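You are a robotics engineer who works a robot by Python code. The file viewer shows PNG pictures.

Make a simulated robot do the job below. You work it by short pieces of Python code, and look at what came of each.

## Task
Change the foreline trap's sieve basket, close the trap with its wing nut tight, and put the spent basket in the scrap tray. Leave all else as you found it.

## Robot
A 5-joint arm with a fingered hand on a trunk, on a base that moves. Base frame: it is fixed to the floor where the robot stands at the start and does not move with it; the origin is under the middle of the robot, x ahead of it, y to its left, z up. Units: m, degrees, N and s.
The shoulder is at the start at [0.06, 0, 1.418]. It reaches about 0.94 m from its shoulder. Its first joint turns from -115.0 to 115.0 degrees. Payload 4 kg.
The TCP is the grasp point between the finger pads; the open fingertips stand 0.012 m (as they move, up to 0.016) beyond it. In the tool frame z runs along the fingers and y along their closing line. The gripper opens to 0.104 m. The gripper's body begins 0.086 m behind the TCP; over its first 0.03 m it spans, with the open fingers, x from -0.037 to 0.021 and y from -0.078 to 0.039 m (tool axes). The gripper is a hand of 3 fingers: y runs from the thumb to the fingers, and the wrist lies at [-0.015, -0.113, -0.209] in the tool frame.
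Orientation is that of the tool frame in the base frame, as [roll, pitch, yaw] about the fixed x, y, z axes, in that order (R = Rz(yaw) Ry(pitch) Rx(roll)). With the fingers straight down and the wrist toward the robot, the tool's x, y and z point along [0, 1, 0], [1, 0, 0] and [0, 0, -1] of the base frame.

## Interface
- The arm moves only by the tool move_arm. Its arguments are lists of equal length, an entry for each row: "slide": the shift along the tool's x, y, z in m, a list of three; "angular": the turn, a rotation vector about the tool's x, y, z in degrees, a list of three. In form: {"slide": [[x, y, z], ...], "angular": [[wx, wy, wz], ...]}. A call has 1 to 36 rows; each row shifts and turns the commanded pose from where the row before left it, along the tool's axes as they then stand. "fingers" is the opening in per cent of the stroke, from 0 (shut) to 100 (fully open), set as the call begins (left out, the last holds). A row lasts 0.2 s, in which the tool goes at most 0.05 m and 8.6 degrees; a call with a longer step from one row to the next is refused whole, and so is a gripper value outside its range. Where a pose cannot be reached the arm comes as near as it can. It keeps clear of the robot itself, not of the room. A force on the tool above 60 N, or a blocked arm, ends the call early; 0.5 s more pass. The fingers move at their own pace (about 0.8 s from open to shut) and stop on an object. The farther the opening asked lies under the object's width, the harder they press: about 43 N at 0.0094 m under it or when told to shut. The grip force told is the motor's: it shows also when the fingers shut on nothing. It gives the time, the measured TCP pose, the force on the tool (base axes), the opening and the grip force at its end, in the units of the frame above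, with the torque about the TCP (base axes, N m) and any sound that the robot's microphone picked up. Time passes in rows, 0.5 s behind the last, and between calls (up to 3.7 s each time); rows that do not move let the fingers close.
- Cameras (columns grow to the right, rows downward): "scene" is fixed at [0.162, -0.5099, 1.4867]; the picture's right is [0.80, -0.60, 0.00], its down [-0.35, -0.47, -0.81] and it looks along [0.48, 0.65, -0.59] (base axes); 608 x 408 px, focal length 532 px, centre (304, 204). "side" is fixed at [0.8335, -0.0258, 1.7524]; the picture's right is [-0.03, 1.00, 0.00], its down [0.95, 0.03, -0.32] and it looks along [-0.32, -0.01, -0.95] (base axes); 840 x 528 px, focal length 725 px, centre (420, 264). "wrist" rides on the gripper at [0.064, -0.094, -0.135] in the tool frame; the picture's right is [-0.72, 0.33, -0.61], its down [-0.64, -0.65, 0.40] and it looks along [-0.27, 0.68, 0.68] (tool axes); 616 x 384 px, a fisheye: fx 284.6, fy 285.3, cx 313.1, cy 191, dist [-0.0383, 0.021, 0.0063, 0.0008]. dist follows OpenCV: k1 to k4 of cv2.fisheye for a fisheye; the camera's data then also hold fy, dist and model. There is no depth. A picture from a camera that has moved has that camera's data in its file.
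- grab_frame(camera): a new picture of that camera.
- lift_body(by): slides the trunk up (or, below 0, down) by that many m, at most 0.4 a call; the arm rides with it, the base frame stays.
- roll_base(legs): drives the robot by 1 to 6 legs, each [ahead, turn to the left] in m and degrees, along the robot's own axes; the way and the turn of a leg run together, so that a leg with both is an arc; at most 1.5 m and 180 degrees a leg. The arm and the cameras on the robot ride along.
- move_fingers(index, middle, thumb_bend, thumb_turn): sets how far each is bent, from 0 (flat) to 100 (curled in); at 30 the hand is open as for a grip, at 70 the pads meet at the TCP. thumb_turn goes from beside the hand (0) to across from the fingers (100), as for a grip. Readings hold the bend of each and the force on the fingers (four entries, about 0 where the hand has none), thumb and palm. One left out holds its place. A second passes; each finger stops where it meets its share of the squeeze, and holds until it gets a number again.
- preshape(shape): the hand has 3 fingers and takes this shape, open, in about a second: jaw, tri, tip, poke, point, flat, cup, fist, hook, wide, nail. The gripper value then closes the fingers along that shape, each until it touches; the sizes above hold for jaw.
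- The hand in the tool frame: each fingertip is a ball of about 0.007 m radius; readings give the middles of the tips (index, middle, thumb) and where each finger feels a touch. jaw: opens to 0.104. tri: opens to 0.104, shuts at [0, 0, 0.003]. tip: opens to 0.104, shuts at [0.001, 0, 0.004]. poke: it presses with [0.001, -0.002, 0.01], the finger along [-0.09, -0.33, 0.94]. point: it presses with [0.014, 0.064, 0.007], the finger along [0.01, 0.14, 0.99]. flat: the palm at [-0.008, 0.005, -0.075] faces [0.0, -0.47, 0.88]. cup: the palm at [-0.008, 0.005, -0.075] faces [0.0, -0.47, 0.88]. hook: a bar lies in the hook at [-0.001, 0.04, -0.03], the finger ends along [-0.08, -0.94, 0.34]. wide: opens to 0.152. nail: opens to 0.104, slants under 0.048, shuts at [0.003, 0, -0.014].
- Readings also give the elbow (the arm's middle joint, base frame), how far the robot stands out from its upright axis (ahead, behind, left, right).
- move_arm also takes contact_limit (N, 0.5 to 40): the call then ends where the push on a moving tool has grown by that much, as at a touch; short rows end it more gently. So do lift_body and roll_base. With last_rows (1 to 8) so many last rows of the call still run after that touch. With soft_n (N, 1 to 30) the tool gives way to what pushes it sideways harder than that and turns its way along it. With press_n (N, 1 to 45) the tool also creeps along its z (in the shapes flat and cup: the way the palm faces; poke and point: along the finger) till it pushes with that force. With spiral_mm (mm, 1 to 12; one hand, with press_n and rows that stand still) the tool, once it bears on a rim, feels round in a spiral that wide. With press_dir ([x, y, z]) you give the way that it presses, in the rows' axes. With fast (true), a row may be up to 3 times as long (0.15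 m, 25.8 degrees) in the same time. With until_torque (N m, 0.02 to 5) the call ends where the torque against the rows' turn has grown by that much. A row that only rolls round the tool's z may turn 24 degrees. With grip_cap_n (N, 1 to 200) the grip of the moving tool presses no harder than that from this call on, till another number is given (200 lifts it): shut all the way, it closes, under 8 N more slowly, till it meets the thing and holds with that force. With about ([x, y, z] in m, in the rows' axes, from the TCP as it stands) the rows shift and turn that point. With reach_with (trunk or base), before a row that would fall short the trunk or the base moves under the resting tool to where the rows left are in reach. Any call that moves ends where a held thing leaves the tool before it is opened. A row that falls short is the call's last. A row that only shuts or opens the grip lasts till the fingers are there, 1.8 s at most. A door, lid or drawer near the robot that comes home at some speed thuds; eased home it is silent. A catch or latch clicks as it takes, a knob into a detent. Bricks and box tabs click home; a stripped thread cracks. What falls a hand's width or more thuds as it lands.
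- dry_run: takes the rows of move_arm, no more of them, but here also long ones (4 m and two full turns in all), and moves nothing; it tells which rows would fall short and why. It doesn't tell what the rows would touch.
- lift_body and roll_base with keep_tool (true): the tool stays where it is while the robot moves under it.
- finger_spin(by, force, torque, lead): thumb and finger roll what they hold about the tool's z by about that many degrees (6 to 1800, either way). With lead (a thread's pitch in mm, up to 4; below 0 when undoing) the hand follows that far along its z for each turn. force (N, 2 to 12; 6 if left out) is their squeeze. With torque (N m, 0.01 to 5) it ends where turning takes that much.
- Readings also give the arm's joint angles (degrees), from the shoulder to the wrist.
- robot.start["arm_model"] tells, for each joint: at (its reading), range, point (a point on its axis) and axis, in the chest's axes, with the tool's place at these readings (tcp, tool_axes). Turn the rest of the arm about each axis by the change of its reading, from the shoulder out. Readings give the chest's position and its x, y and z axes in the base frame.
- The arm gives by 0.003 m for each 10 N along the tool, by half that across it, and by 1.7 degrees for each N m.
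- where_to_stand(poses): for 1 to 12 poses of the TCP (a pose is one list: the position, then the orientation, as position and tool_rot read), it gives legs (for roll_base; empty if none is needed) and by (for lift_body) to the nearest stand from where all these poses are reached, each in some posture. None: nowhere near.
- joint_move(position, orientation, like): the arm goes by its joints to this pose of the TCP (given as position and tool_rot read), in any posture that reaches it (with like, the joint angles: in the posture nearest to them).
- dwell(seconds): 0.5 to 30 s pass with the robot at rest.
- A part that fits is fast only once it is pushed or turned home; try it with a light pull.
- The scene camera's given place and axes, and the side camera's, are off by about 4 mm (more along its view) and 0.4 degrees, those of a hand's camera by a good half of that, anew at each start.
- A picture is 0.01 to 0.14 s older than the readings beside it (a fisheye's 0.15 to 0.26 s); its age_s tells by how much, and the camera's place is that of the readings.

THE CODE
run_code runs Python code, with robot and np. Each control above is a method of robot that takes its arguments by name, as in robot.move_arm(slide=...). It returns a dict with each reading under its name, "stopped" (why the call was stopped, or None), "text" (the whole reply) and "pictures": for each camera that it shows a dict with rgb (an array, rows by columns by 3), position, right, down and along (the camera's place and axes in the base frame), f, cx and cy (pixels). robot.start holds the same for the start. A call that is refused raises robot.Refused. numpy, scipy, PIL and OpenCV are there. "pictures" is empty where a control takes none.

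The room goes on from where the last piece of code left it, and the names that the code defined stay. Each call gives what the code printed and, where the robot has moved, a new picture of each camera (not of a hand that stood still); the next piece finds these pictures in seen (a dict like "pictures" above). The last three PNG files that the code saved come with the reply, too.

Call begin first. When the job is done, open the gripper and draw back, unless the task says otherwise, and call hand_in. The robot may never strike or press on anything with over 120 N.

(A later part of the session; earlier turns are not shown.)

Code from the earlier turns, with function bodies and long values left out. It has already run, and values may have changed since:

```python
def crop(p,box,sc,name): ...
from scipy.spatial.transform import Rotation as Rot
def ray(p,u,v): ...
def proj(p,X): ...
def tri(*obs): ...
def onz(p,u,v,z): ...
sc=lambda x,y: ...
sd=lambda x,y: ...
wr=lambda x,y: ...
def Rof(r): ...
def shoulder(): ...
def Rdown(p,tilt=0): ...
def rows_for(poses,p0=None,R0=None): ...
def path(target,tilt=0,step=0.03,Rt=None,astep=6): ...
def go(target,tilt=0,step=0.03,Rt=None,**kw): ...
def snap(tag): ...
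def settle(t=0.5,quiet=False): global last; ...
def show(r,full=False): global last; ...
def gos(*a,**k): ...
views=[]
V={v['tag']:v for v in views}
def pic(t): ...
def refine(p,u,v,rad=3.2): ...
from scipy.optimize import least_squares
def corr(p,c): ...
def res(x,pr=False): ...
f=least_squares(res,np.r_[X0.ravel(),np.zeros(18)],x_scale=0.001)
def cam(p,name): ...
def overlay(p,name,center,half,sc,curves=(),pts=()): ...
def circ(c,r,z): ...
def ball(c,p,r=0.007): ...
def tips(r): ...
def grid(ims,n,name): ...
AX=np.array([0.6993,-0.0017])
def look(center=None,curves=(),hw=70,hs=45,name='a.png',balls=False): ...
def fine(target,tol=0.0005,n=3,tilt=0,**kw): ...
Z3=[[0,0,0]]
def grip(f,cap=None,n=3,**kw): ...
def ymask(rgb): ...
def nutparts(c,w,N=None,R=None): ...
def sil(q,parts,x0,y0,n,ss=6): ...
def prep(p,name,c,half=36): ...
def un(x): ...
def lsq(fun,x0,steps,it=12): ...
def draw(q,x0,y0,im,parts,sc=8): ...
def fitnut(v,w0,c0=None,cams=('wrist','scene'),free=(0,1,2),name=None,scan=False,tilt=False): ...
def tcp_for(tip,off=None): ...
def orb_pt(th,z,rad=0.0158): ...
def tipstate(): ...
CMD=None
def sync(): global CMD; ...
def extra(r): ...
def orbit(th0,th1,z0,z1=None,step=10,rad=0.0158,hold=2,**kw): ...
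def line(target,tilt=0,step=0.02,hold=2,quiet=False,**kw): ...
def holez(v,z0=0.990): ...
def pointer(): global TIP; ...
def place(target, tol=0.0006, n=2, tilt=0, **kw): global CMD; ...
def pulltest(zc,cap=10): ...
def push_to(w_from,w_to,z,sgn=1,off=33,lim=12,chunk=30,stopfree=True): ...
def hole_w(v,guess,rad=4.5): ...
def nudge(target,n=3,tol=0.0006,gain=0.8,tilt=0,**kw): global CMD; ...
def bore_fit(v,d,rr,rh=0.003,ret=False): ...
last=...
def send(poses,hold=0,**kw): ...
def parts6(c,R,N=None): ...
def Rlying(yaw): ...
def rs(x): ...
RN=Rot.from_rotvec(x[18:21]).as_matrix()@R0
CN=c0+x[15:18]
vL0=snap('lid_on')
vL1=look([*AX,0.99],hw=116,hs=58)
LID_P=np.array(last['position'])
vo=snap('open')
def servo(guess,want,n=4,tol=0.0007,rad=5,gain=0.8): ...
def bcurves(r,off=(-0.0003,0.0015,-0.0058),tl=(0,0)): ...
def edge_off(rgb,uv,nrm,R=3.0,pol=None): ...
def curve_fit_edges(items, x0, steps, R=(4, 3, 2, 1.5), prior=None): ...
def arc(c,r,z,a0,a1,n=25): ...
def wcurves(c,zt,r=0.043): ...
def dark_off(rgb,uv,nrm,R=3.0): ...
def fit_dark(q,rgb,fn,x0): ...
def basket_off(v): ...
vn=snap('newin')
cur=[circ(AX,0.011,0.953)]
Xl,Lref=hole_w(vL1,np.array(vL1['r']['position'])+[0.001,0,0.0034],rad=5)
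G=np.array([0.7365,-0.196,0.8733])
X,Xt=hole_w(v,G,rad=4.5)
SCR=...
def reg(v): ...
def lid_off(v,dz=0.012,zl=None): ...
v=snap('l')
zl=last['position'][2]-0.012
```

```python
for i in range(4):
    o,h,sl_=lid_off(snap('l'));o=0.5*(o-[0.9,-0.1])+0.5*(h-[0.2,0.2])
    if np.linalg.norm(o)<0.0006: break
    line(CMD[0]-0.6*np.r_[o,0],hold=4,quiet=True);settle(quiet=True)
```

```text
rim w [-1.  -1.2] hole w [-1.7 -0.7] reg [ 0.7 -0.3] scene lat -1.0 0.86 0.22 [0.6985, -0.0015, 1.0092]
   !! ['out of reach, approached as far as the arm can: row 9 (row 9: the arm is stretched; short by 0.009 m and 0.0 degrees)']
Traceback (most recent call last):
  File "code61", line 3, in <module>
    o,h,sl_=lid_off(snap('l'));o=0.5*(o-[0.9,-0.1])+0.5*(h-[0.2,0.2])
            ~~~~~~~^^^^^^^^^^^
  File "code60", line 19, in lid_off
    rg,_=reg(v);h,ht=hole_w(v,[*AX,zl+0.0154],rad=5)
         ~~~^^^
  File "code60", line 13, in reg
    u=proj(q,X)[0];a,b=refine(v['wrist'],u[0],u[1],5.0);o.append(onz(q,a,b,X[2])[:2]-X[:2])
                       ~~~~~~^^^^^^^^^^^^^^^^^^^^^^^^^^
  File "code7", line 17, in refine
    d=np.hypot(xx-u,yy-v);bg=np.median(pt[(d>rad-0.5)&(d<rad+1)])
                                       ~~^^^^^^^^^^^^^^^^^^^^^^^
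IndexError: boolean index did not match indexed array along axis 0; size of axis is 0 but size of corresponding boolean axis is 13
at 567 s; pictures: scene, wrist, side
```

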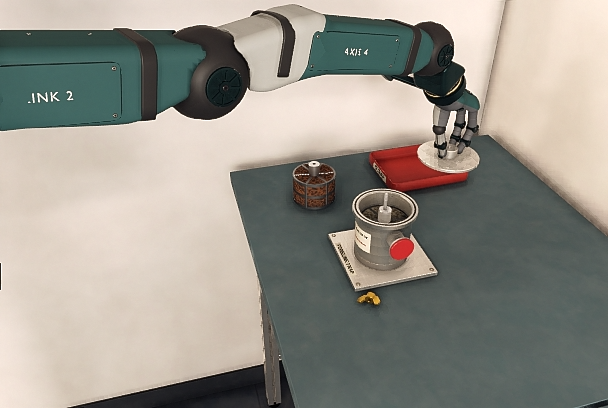

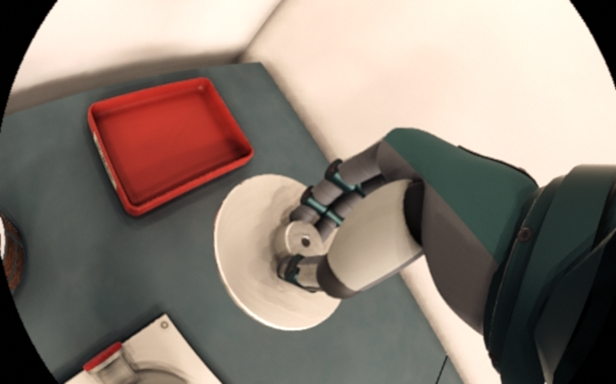

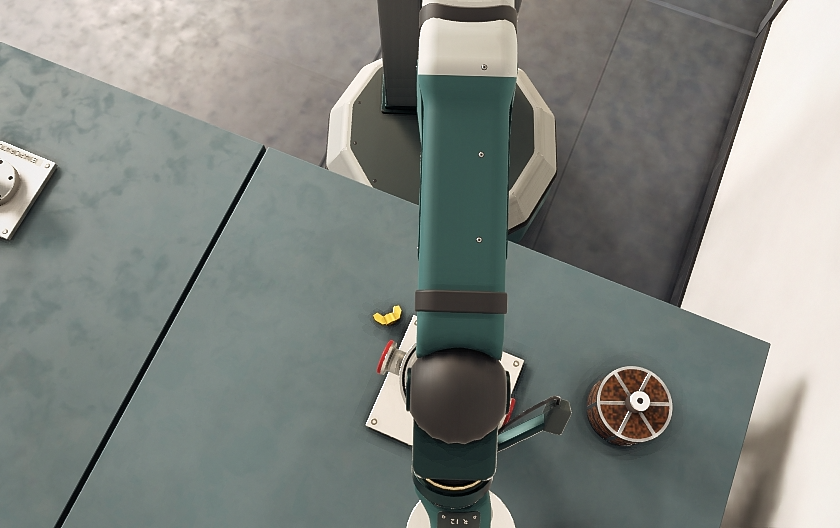

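```python
settle();print(last['chest position'],last['fingertips']);sync()
line([CMD[0][0]-0.03,CMD[0][1],1.035],step=0.01,quiet=True)
line([0.70,-0.0006,1.035],step=0.012,hold=3);settle(quiet=True);sync()
line([0.70,-0.0006,1.011],step=0.004,hold=3,contact_limit=3);nudge([0.7,-0.0006,1.009],gain=0.6);settle(quiet=True)
def small(d,lim=0.003):
    d=np.array(d,float);assert np.linalg.norm(d)<0.01,d
    return d*min(1,lim/max(np.linalg.norm(d),1e-9))
for i in range(4):
    o,h,sl_=lid_off(snap('l'));o=0.5*(o-[0.0009,-0.0001])+0.5*(h-[0.0002,0.0002])
    if np.linalg.norm(o)<0.0006: break
    line(CMD[0]-small(0.6*np.r_[o,0]),hold=4,quiet=True);settle(quiet=True)
r=line(CMD[0]+[0,0,-0.016],step=0.001,hold=3,contact_limit=3.5);print(last['fingertips'])
zl=last['position'][2]-0.012;look([*AX,zl],hw=87,hs=43);
```

```text
t 567.0 pos [0.865, 0.0121, 1.0087] rot [-179.8, 0.3, 90.0] F [0.0, 0.0, -2.1] T [-0.01, -0.02, 0.0] open 0.0185 g 19.6 ff [12.8, 8.9, 0.0, 0.0, 18.3, 0.0] STOP: None
   > mean force: [-0.02, -0.13, -1.86]
   > touch: [[0.0065, 0.0131, 0.0039], [-0.0059, 0.013, 0.004], [0.0003, -0.015, 0.0033]]
[0.0014, 0.0008, 1.316] [[0.0087, 0.0155, 0.0038], [-0.0078, 0.0161, 0.0044], [-0.0002, -0.0188, 0.003]]
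t 571.4 pos [0.6961, 0.0017, 1.0369] rot [179.9, -0.1, 88.6] F [0.0, 0.6, -2.5] T [-0.01, 0.01, 0.0] open 0.0186 g 19.8 ff [12.1, 8.5, 0.0, 0.0, 18.3, 0.1] STOP: None
   > mean force: [-0.07, -0.16, -1.94]
   > touch: [[0.0073, 0.0133, 0.0032], [-0.0068, 0.0121, 0.0042], [0.0009, -0.0147, 0.003]]
t 574.1 pos [0.7037, -0.0012, 1.0089] rot [179.9, -0.1, 88.6] F [0.5, 1.0, -2.2] T [0.04, 0.0, 0.02] open 0.0189 g 19.9 ff [12.1, 9.0, 0.0, 0.1, 18.7, 0.0] STOP: None
   > mean force: [-0.18, -0.13, -1.65]
   > touch: [[0.0067, 0.0128, 0.0044], [-0.0068, 0.0121, 0.004], [0.0002, -0.0146, 0.003]]
nudged [0.6997, -0.0002, 1.0097] cmd-meas [-2.64 -0.88  0.88]
  rim w [-0.2 -1.4] hole w [-1.1 -0.8] reg [0.7 0.4] scene lat -1.1 0.73 0.3 [0.6997, -0.0002, 1.0097]
  rim w [-0.2 -1.2] hole w [-1.1 -0.6] reg [0.7 0.4] scene lat -1.1 0.96 0.27 [0.6998, -0.0002, 1.0097]
  rim w [1. 0.] hole w [ 0.9 -0.2] reg [0.2 0.2] scene lat -1.3 0.54 0.29 [0.7, -0.0002, 1.0094]
   !! ["stopped in row 10: the force on the tool changed by as much as was asked; the commanded pose now lies on the row's line, as far along as the tool got"]
t 583.2 pos [0.7026, -0.0006, 1.0029] rot [179.9, -0.1, 88.5] F [0.1, 0.0, -0.8] T [-0.01, 0.02, -0.02] open 0.0192 g 20.2 ff [12.1, 9.6, 0.0, 0.0, 19.5, 0.0] STOP: stopped in row 10: the force on the tool changed by as much as was asked; the commanded pose now lies on the row's line, as far along as the tool got
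   > touch: [[0.0085, 0.0125, 0.0047], [-0.0051, 0.0127, 0.0053], [0.0013, -0.0148, 0.0031]]
   > stopped in row 10: the force on the tool changed by as much as was asked; the commanded pose now lies on the row's line, as far along as the tool got
[[0.0087, 0.0155, 0.0038], [-0.0092, 0.0162, 0.003], [0.0014, -0.0201, 0.0028]]
at 583 s; pictures: scene, wrist, side, a.png
```

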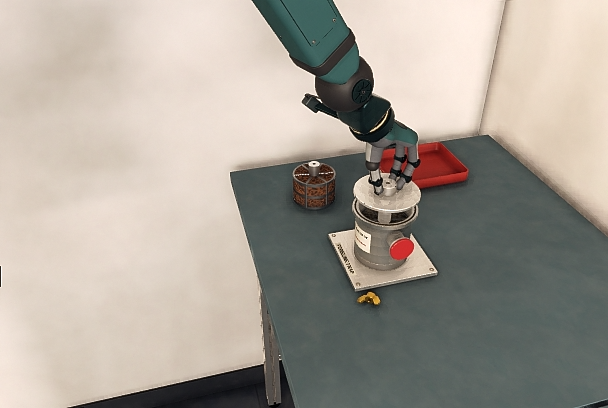

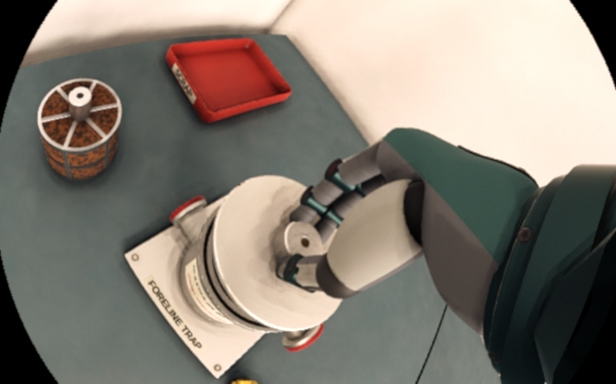

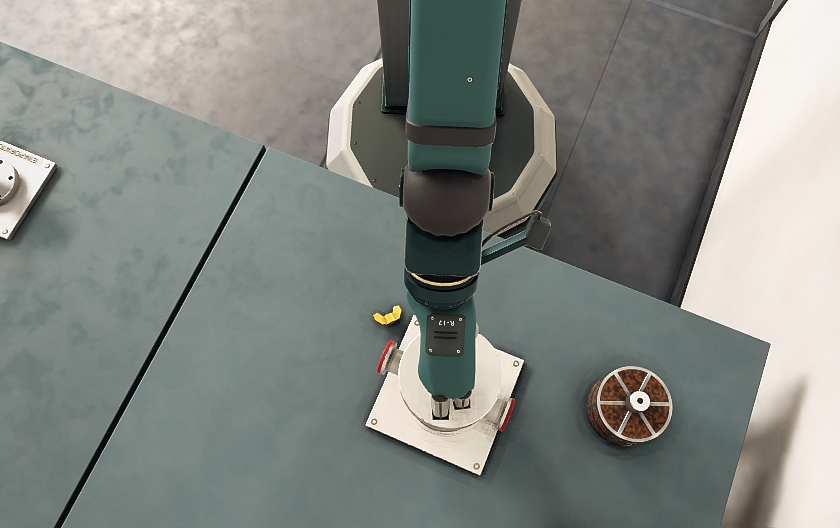

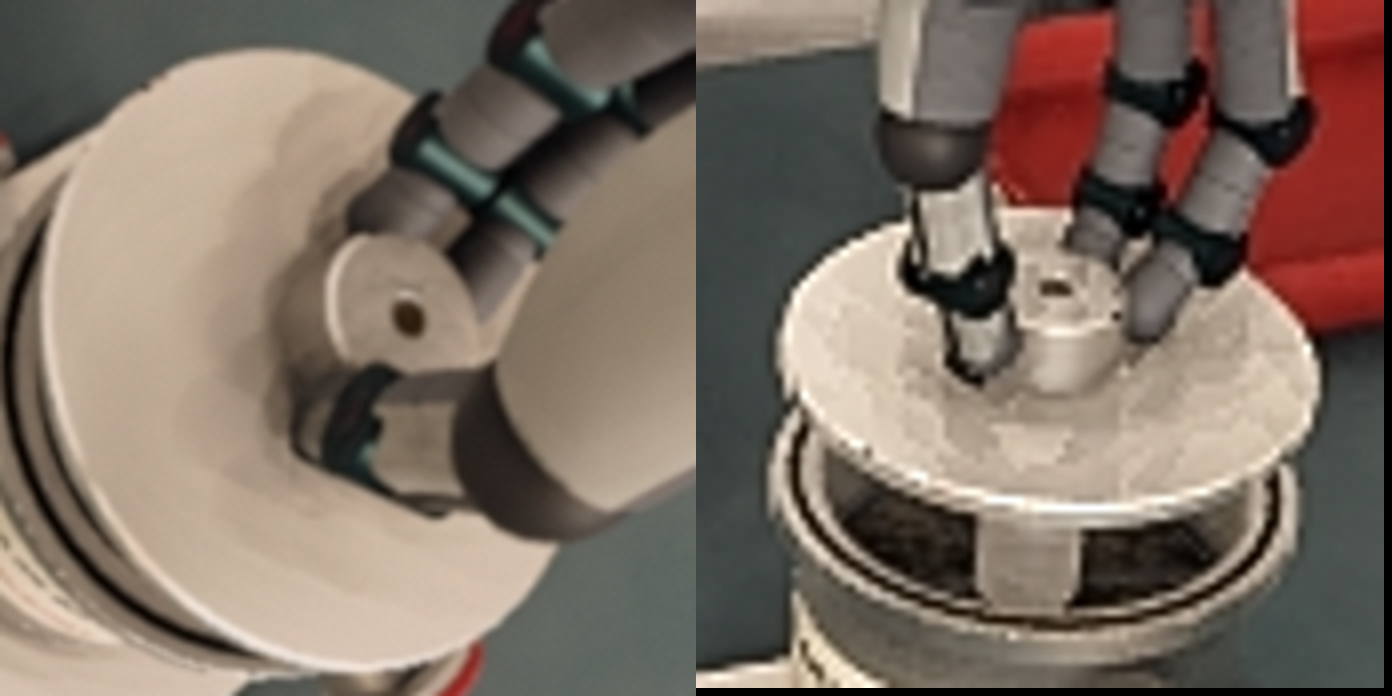

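```python
line(CMD[0]+[-0.0015,0,0.002],hold=4,quiet=True);settle(quiet=True)
for i in range(4):
    o,h,sl_=lid_off(snap('l'));o=0.5*(o-[0.0009,-0.0001])+0.5*(h-[0.0002,0.0002])
    A=np.array([[0.56,0.83],[0.687,-0.726]]);o=np.linalg.solve(A,[A[0]@o,0.5*(A[1]@o)+0.5*(sl_+0.0005)])
    if np.linalg.norm(o)<0.0007 or i==3: break
    line(CMD[0]-small(0.6*np.r_[o,0]),hold=4,quiet=True);settle(quiet=True)
r=show(robot.move_arm(slide=Z3*10,angular=Z3*10,press_n=5,spiral_mm=3));sync();print(last['fingertips'])
zl=last['position'][2]-0.012;look([*AX,zl],hw=87,hs=43);
```

```text
rim w [ 1.3 -0.8] hole w [ 0.7 -0.2] reg [1.4 0.1] scene lat -0.4 0.75 0.26 [0.7014, -0.0019, 1.005]
t 605.0 pos [0.7015, 0.001, 0.9757] rot [180.0, -0.2, 88.7] F [-1.5, -1.9, 1.7] T [-0.03, -0.01, 0.03] open 0.0178 g 20.0 ff [11.7, 10.3, 0.0, 0.0, 20.3, 0.0] STOP: None
   > mean force: [-0.94, 0.28, 1.18]
   > touch: [[0.0061, 0.0105, 0.0047], [-0.0068, 0.0117, 0.0035], [-0.0013, -0.0162, 0.0033]]
   > the tool went since the first touch: [0.0005, 0.0017, -0.0003]
[[0.0093, 0.0145, 0.0043], [-0.0095, 0.0154, 0.0039], [-0.0011, -0.0197, 0.0025]]
at 605 s; pictures: scene, wrist, side, a.png
```

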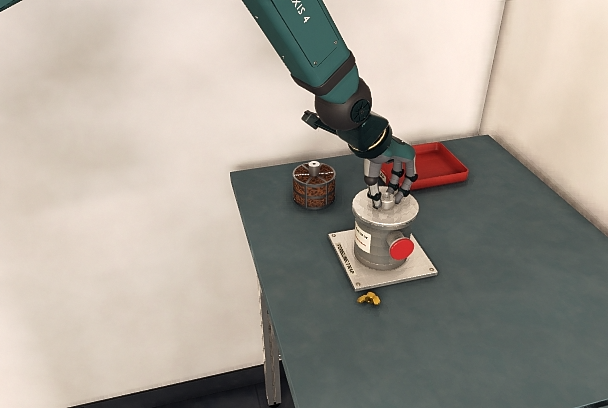

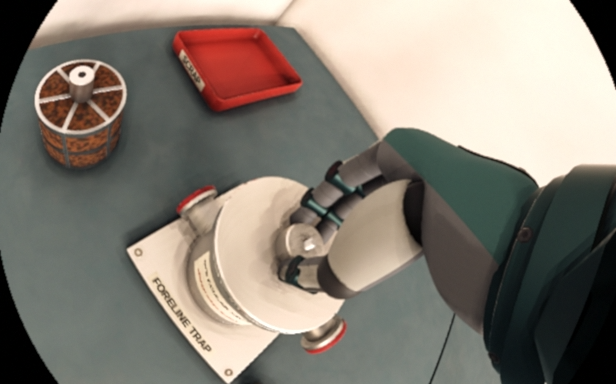

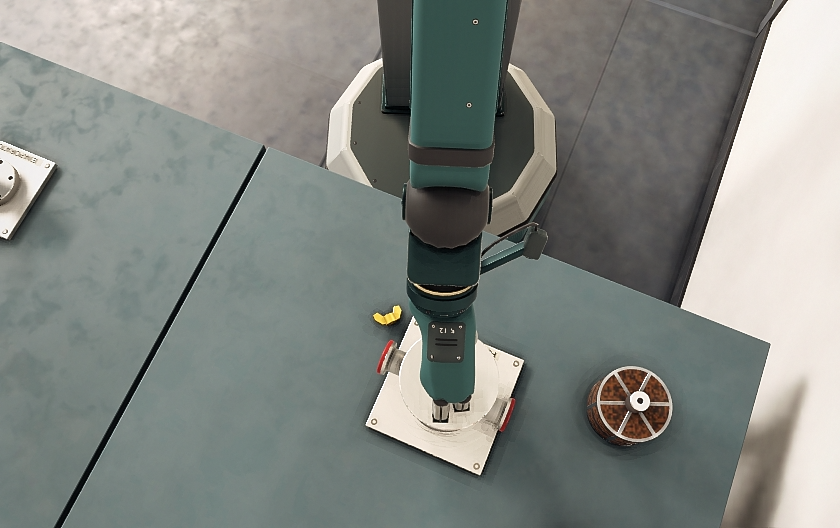

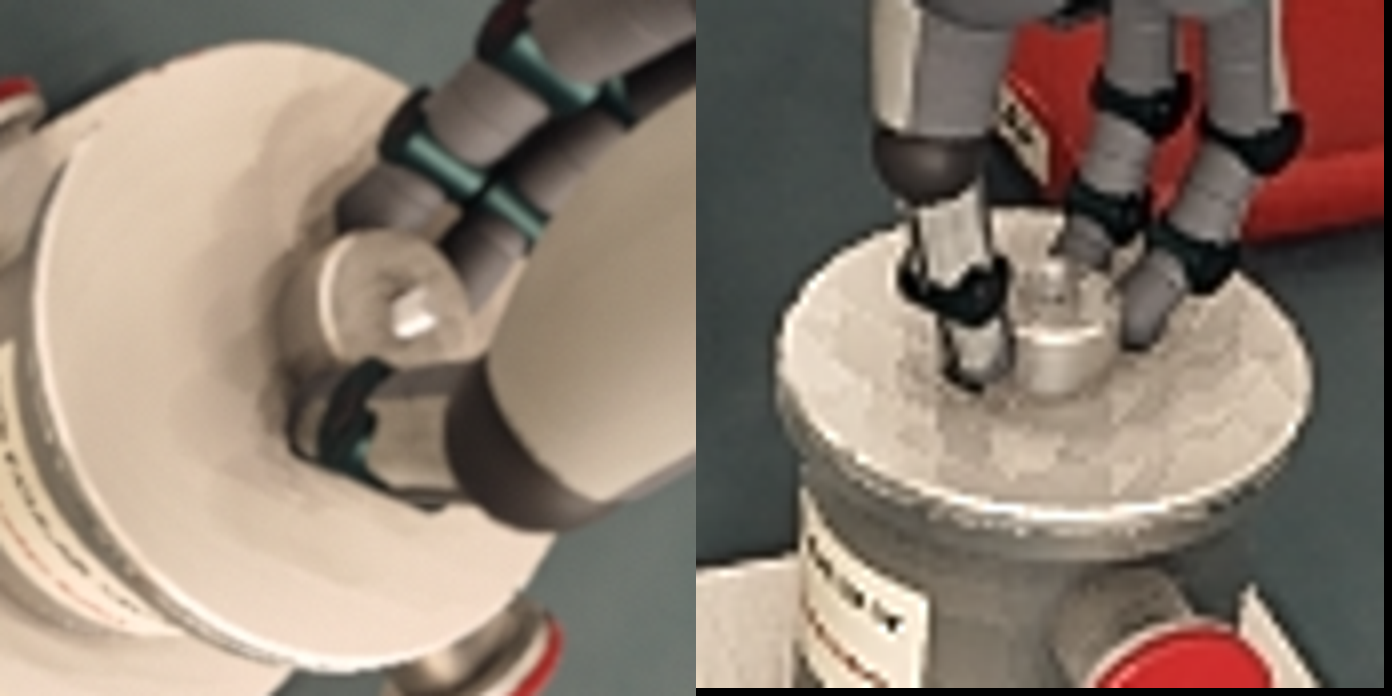

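```python
grip(55,n=4)
line(CMD[0]+[0,0,0.025],step=0.005,hold=2,contact_limit=4,quiet=True)
line([0.699,-0.001,1.04],quiet=True,hold=3);settle();sync()
v=snap('lid_back');v0=[x for x in views if x['tag']=='lid0'][0]
grid([overlay(v_[n],n,[*AX,0.965],h,int(350/h)) for v_ in (v0,v) for n,h in (('wrist',70),('scene',35))],2,'a.png')
```

```text
t 607.2 pos [0.7012, 0.001, 0.976] rot [179.9, -0.2, 88.7] F [-0.4, -0.3, 0.5] T [0.01, -0.01, 0.06] open 0.0577 g 0.0 ff [0.0, 0.0, 0.0, 0.1, 0.0, 0.0] STOP: None
   > mean force: [0.16, -0.5, -0.15]
   tips [[0.0083, 0.036, 0.0035], [-0.0087, 0.0358, 0.0043], [0.0, -0.0371, 0.0033]] [48.0, 48.0, 48.0, 100.0]
t 610.4 pos [0.702, -0.0011, 1.0397] rot [179.9, 0.2, 88.9] F [-0.1, -0.4, -0.2] T [-0.01, 0.02, -0.01] open 0.0577 g 0.1 ff [0.1, 0.0, 0.1, 0.1, 0.0, 0.0] STOP: None
   > mean force: [-0.27, 0.3, 0.12]
at 610 s; pictures: scene, wrist, side, a.png
```

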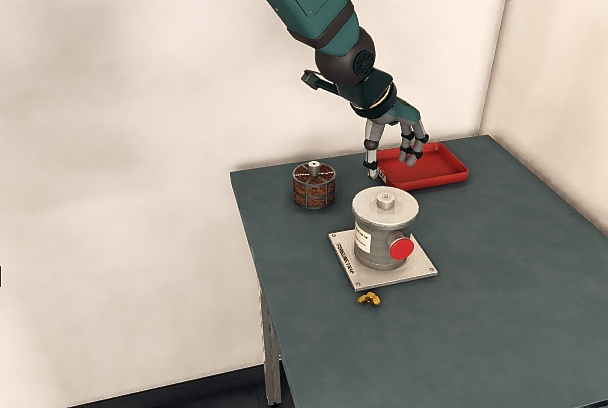

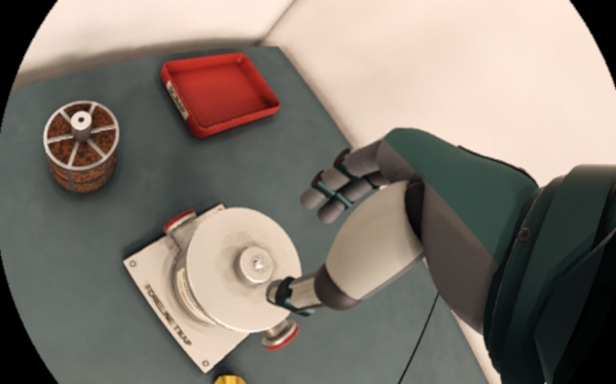

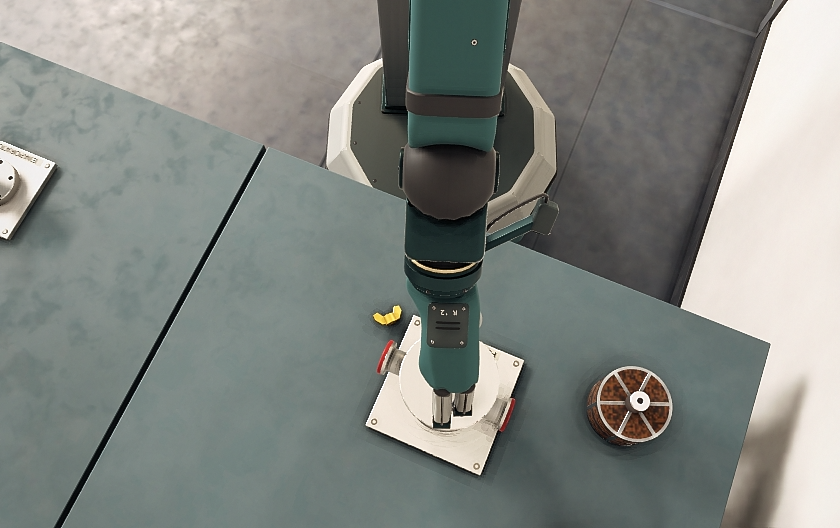

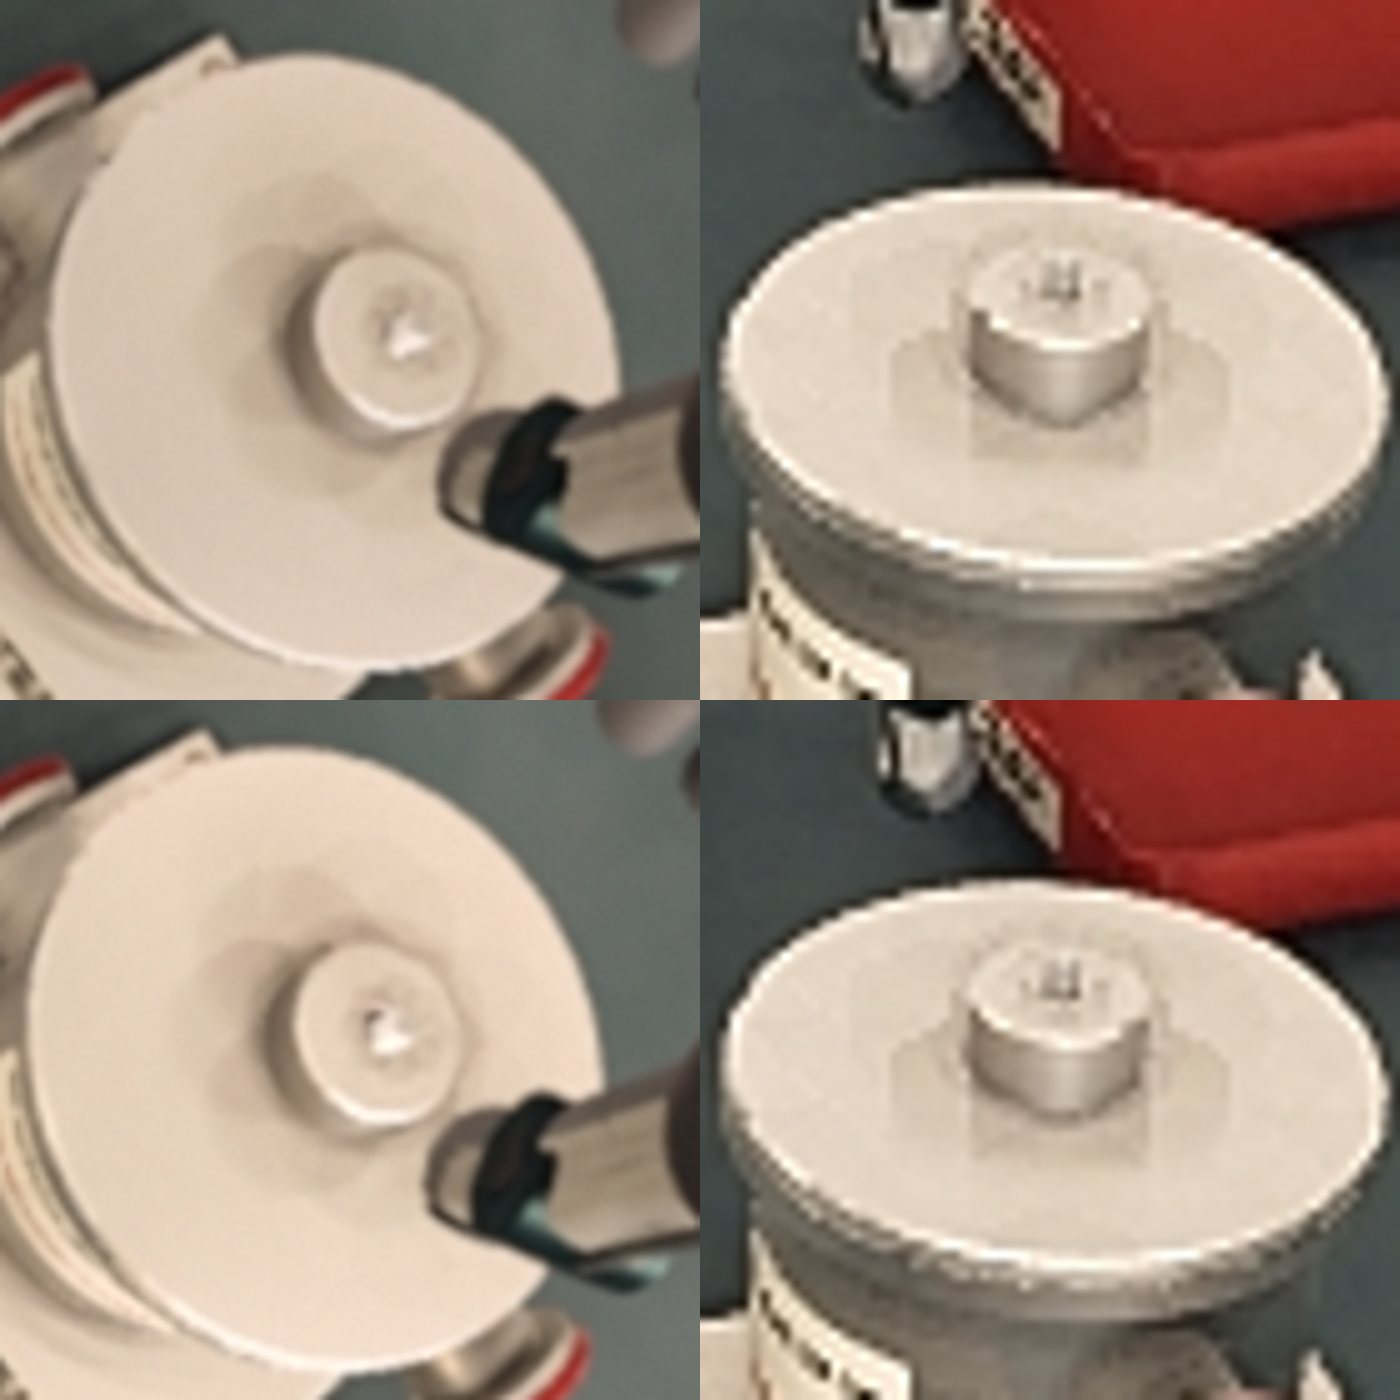

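```python
AR=np.array([0,0.6017,0.7987]);AR/=np.linalg.norm(AR);WT=np.array([-0.015,-0.113,-0.209])
RD0=np.array([[0,1,0],[1,0,0],[0,0,-1.]])
def Rtr(p,tilt,roll):
    L=RD0@Rot.from_rotvec([np.radians(tilt),0,0]).as_matrix()@Rot.from_rotvec(np.radians(roll)*AR).as_matrix()
    sh=shoulder();d=np.array(p[:2])-sh[:2];lat=(L@WT)[1]
    psi=np.arctan2(d[1],d[0])+np.arcsin(lat/np.linalg.norm(d))
    return Rot.from_rotvec([0,0,psi]).as_matrix()@L
def tr_of(p,R,g=(0,0)):
    f=least_squares(lambda x:Rot.from_matrix(Rtr(p,*x).T@R).as_rotvec(),g);return f.x
def tr_for(p,ydir,g=(0,0)):
    f=least_squares(lambda x:Rtr(p,*x)[:,1]-np.array(ydir)/np.linalg.norm(ydir),g);return f.x,np.abs(f.fun).max()
TR=np.array([0.,0.])
def tr_poses(target,tr=None,step=0.015,astep=5,pivot=None):
    p0=CMD[0];t=np.array(target,float);tr0=tr_of(*CMD,g=TR);tr1=tr0 if tr is None else np.array(tr,float)
    n=int(max(1,np.ceil(np.linalg.norm(t-p0)/step),np.ceil(np.abs(tr1-tr0).sum()/astep)))
    return [(p0+(t-p0)*i/n,Rtr(p0+(t-p0)*i/n,*(tr0+(tr1-tr0)*i/n))) for i in range(1,n+1)],tr1
def mv(target,tr=None,step=0.015,astep=5,hold=2,quiet=False,**kw):
    global TR
    ps,tr1=tr_poses(target,tr,step,astep)
    while ps:
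        chunk,ps=ps[:32],ps[32:]
        r=send(chunk,0 if ps else hold,**kw)
        if r['stopped']: break
    TR=tr_of(*CMD,g=tr1 if not r['stopped'] else TR)
    if not quiet: show(r)
    return r
print(np.abs(Rtr([0.6,-0.1,0.9],0,0)-Rdown([0.6,-0.1,0.9])).max(),tr_of(*CMD))
def fit6(vs,c0,R0,cams=('wrist',),name=None,extra_fixed=('side','scene'),half=32):
    cc=c0+R0[:,2]*0.009
    pp=[prep(v[n],n,cc,half) for v in vs for n in cams]+[prep(vs[-1][n],n,cc,22) for n in extra_fixed]
    def rs(x):
        P_=parts6(c0+x[:3],Rot.from_rotvec(x[3:6]).as_matrix()@R0)
        return np.concatenate([(sil(q,P_,x0,y0,n)-y).ravel() for q,x0,y0,n,y,im in pp])
    x,c_=lsq(rs,np.zeros(6),np.r_[np.full(3,0.001),np.full(3,0.08)],it=8)
    x,c_=lsq(rs,x,np.r_[np.full(3,0.0004),np.full(3,0.03)],it=10)
    R=Rot.from_rotvec(x[3:6]).as_matrix()@R0;c=c0+x[:3]
    if name: grid([draw(q,x0,y0,im,parts6(c,R),sc=int(460/n)) for q,x0,y0,n,y,im in pp],min(3,len(pp)),name)
    print('base',c,'span',R[:,0],'axis',R[:,2],'az(-axis) %.1f'%np.degrees(np.arctan2(-R[1,2],-R[0,2])),'cost %.0f'%c_)
    return c,R
line([0.58,-0.07,1.04],quiet=True);robot.preshape(shape='tip');grip(72,cap=200,n=5);settle(quiet=True);TIP=np.array(last['fingertips'][0])
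H=CN+0.0057*RN[:,2];ax=RN[:,2]*[1,1,0];ax/=np.linalg.norm(ax)
t0=np.r_[(H-0.0165*ax)[:2],0.8595];p=tcp_for(t0)
line([p[0],p[1],0.90],quiet=True,hold=3);nudge([p[0],p[1],0.90]);line(CMD[0]+[0,0,-0.02],step=0.005,hold=3,contact_limit=3);print(tips(last)[0],t0)
v=look(H,hw=58,hs=35,balls=True)
```

```text
1.1102230246251565e-16 [-0.1004 -0.2701]
t 615.6 pos [0.5776, -0.07, 1.0372] rot [179.9, 0.0, 80.6] F [-0.1, -0.4, -0.6] T [0.01, -0.01, 0.0] open 0.0744 g 0.2 ff [0.0, 0.0, 0.1, 0.1, 0.0, 0.0] STOP: None
   > mean force: [0.01, -0.12, -0.06]
   tips [[0.0007, 0.0449, 0.0043], [-0.0085, -0.0046, -0.0462], [0.0007, -0.0449, 0.0032]] [41.0, 93.0, 42.0, 100.0]
nudged [0.5785, -0.0586, 0.8991] cmd-meas [ 1.3065 -0.5698 -0.06  ]
t 622.9 pos [0.5789, -0.0583, 0.8774] rot [179.9, -0.1, 81.8] F [0.4, 0.0, 0.2] T [0.0, -0.02, 0.0] open 0.0744 g 0.1 ff [0.0, 0.0, 0.0, 0.0, 0.0, 0.0] STOP: None
   > mean force: [0.05, 0.17, 0.19]
[ 0.6234 -0.064   0.8732] [ 0.6236 -0.0656  0.8595]
at 623 s; pictures: scene, wrist, side, a.png
```

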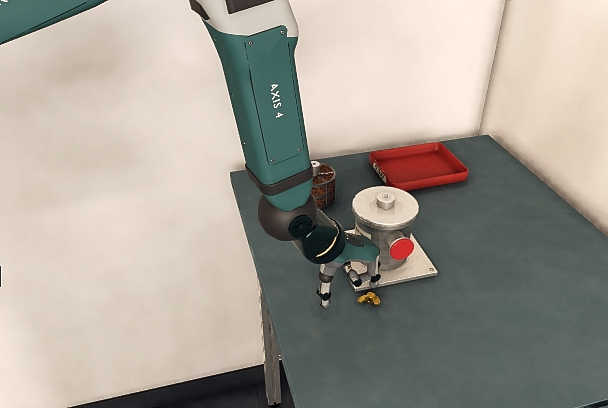

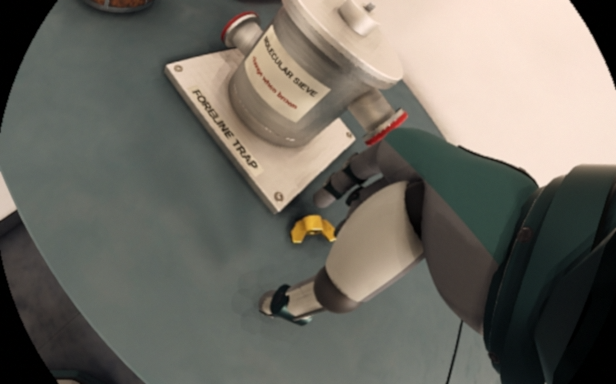

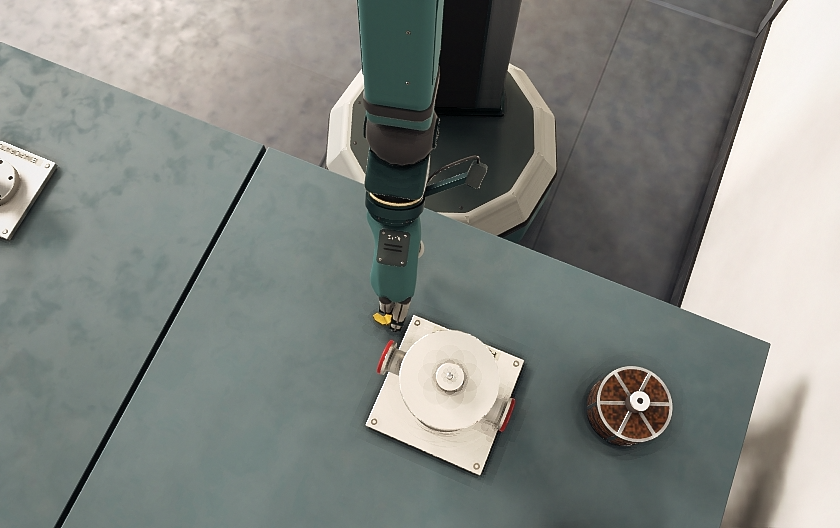

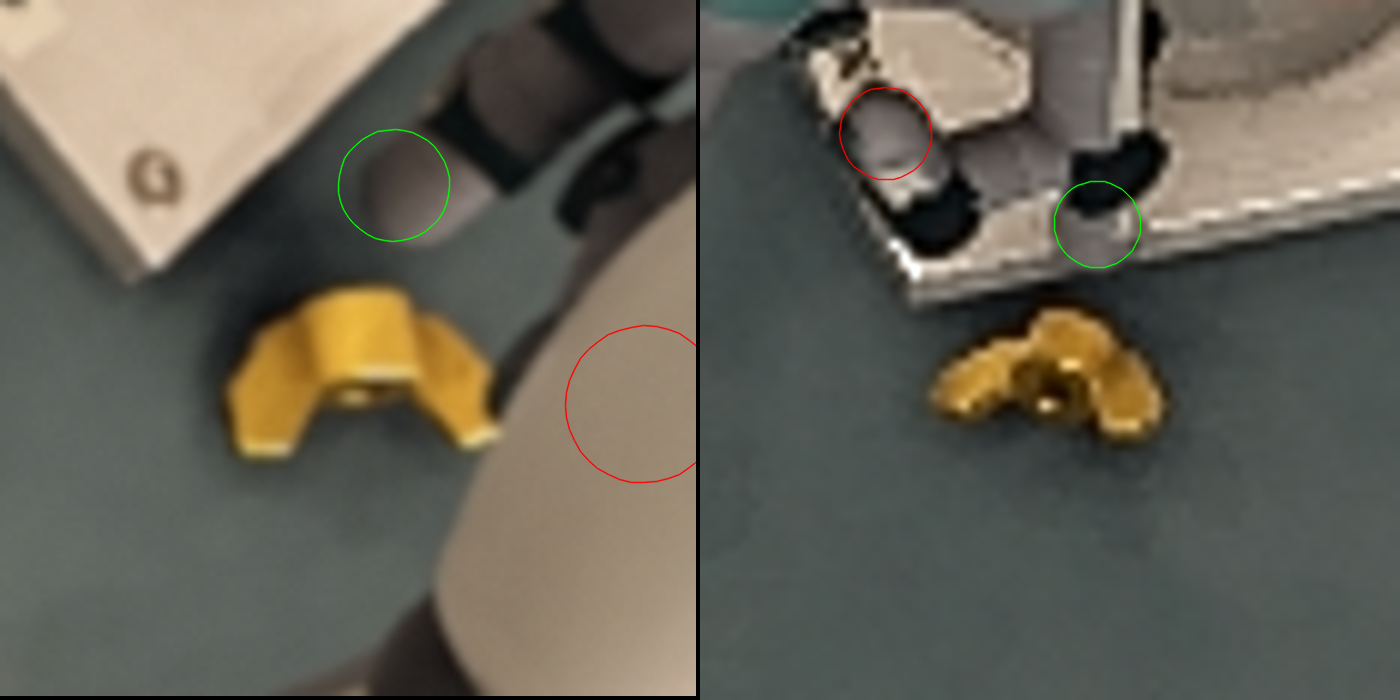

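```python
line(CMD[0]+[0.0,-0.0025,-0.004],hold=3,quiet=True)
r=line(CMD[0]+[0,0,-0.013],step=0.001,hold=2,contact_limit=2.5);print(tips(last),extra(r))
line(CMD[0]+[0,0,0.0015],hold=2,quiet=True)
r=line(CMD[0]+0.036*ax,step=0.002,hold=2,contact_limit=4);print(tips(last)[0])
line(CMD[0]-0.005*ax,hold=2,quiet=True);line(CMD[0]+[0,0,0.035],step=0.007,hold=3,quiet=True);settle(quiet=True)
v=snap('nutl');CN2,RN2=fit6([v],CN+0.03*ax,RN,name='a.png')
```

```text
t 627.2 pos [0.5762, -0.0618, 0.8621] rot [179.9, 0.0, 81.7] F [0.4, 0.0, 0.4] T [-0.01, -0.03, 0.04] open 0.0744 g 0.0 ff [0.0, 0.1, 0.1, 0.0, 0.1, 0.1] STOP: None
   > mean force: [-0.23, -0.04, -0.31]
[array([ 0.6207, -0.0676,  0.8579]), array([ 0.5703, -0.0695,  0.9083]), array([ 0.5319, -0.0546,  0.8588])] []
t 632.3 pos [0.5453, -0.0773, 0.8643] rot [-180.0, 0.0, 79.2] F [0.8, 0.6, -0.8] T [0.01, -0.01, 0.0] open 0.0745 g 0.1 ff [0.0, 0.0, 0.0, 0.0, 0.1, 0.1] STOP: None
   > mean force: [0.22, 0.04, 0.05]
[ 0.5895 -0.085   0.86  ]
base [ 0.5864 -0.0876  0.8574] span [ 0.263  -0.8834  0.3878] axis [-0.9618 -0.2716  0.0337] az(-axis) 15.8 cost 231
at 635 s; pictures: scene, wrist, side, a.png
```

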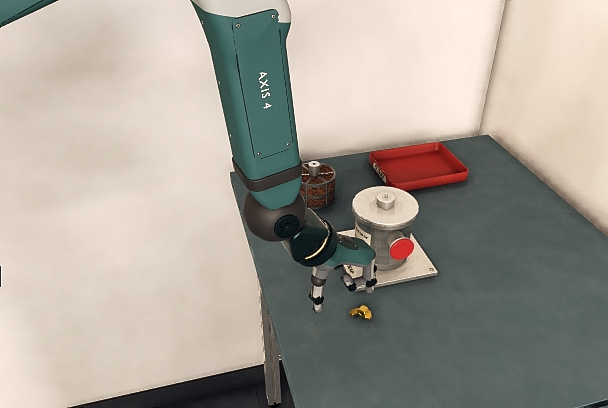

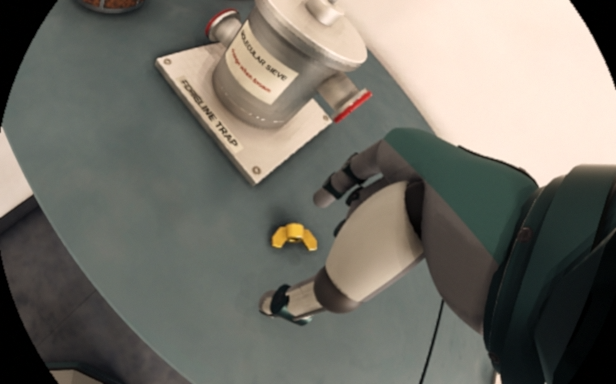

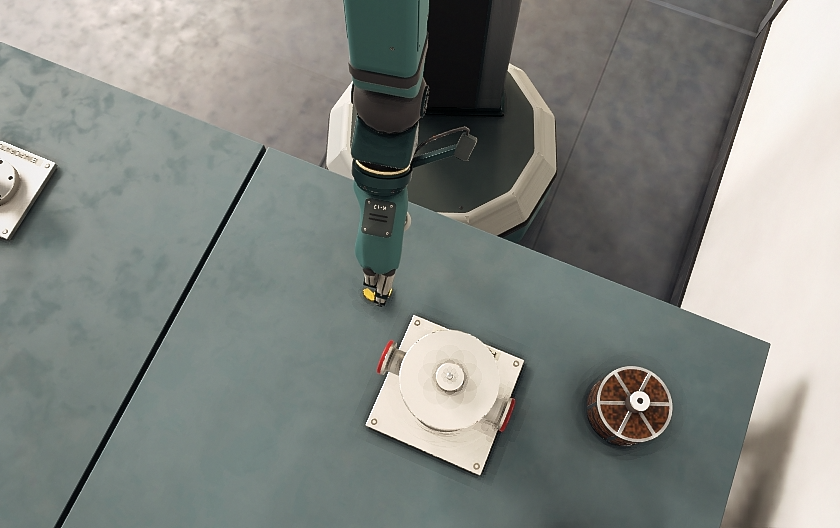

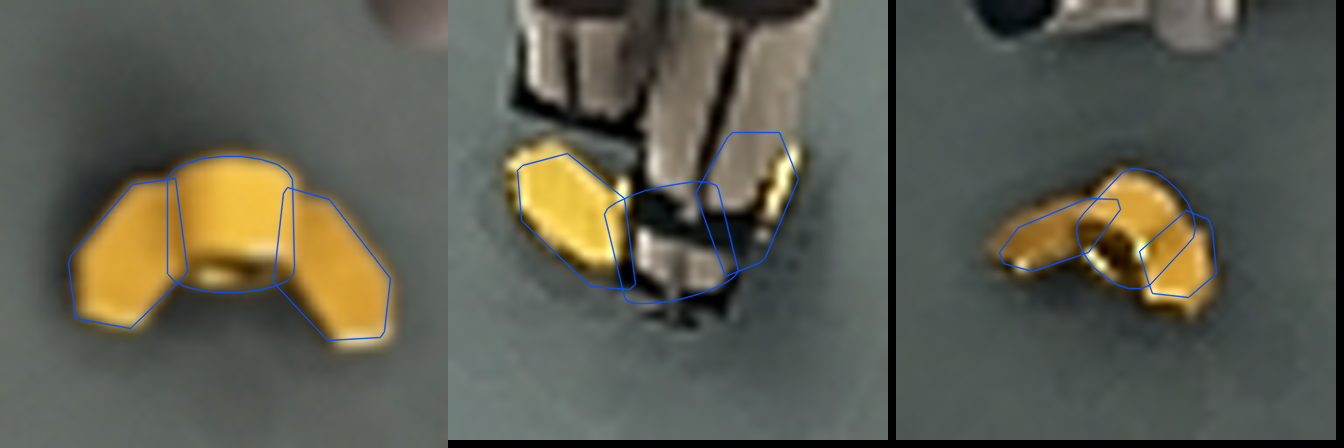

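```python
def Rly(az,rollv=17.6):
    R=Rlying(np.radians(az+180));return R@Rot.from_rotvec([0,0,np.radians(rollv)]).as_matrix()
print(Rly(27.7).round(3),RN.round(3))
def fit3(v,c0,az0,z=0.8582,rollv=17.6,name=None,cams=('wrist',)):
    c0=np.array([c0[0],c0[1],z]);pp=[prep(v[n],n,c0+Rly(az0)[:,2]*0.009,36 if n=='wrist' else 22) for n in cams]
    def rs(x):
        P_=parts6(c0+[x[0],x[1],0],Rly(az0+x[2],rollv))
        return np.concatenate([(sil(q,P_,x0,y0,n)-y).ravel() for q,x0,y0,n,y,im in pp])
    x,c_=lsq(rs,np.zeros(3),np.array([0.001,0.001,4]),it=8);x,c_=lsq(rs,x,np.array([0.0004,0.0004,1.5]))
    c=c0+[x[0],x[1],0];az=az0+x[2]
    if name: grid([draw(q,x0,y0,im,parts6(c,Rly(az,rollv)),sc=int(600/n)) for q,x0,y0,n,y,im in pp],len(pp),name)
    print('lying: base',c,'az %.1f cost %.0f'%(az,c_));return c,az
cN,az=fit3(v,CN2,16)
H=cN+0.0057*Rly(az)[:,2];yd=np.array([np.cos(np.radians(az)),np.sin(np.radians(az)),0])
tr,e=tr_for(H,yd,(0,30));print(tr,e);Rg=Rtr(H,*tr);print(Rg)
MID=np.array([0.0003,-0.0005,0.0035])
pg=H-Rg@MID;print(pg)
mv(pg+[0,0,0.035],tr,fingers=32,hold=4);settle(quiet=True)
v=snap('n');cN,az=fit3(v,cN,az,name='b.png');print(last['fingertips'])
look(H+[0,0,0.015],hw=70,hs=43,balls=True);
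```

```text
[[ 0.443 -0.141 -0.885]
 [-0.844  0.268 -0.465]
 [ 0.302  0.953  0.   ]] [[ 0.451 -0.114 -0.885]
 [-0.839  0.282 -0.465]
 [ 0.303  0.952  0.031]]
lying: base [ 0.5862 -0.0867  0.8582] az 19.3 cost 18
[ -5.8888 -35.7836] 5.243503255480952e-07
[[-0.3029  0.9439  0.1314]
 [ 0.866   0.3301 -0.3756]
 [-0.3979  0.     -0.9174]]
[ 0.5809 -0.0873  0.8615]
t 638.1 pos [0.5787, -0.0881, 0.8976] rot [-179.8, 23.4, 109.3] F [-0.4, -0.4, 0.0] T [0.02, 0.0, 0.02] open 0.0317 g 0.0 ff [0.0, 0.0, 0.0, 0.0, 0.0, 0.0] STOP: None
   > mean force: [-0.11, -0.08, -0.1]
lying: base [ 0.588  -0.0875  0.8582] az 19.2 cost 20
[[0.0002, 0.0236, 0.0048], [-0.0085, -0.0046, -0.0462], [0.0003, -0.0242, 0.0032]]
at 639 s; pictures: scene, wrist, side, b.png, a.png
```

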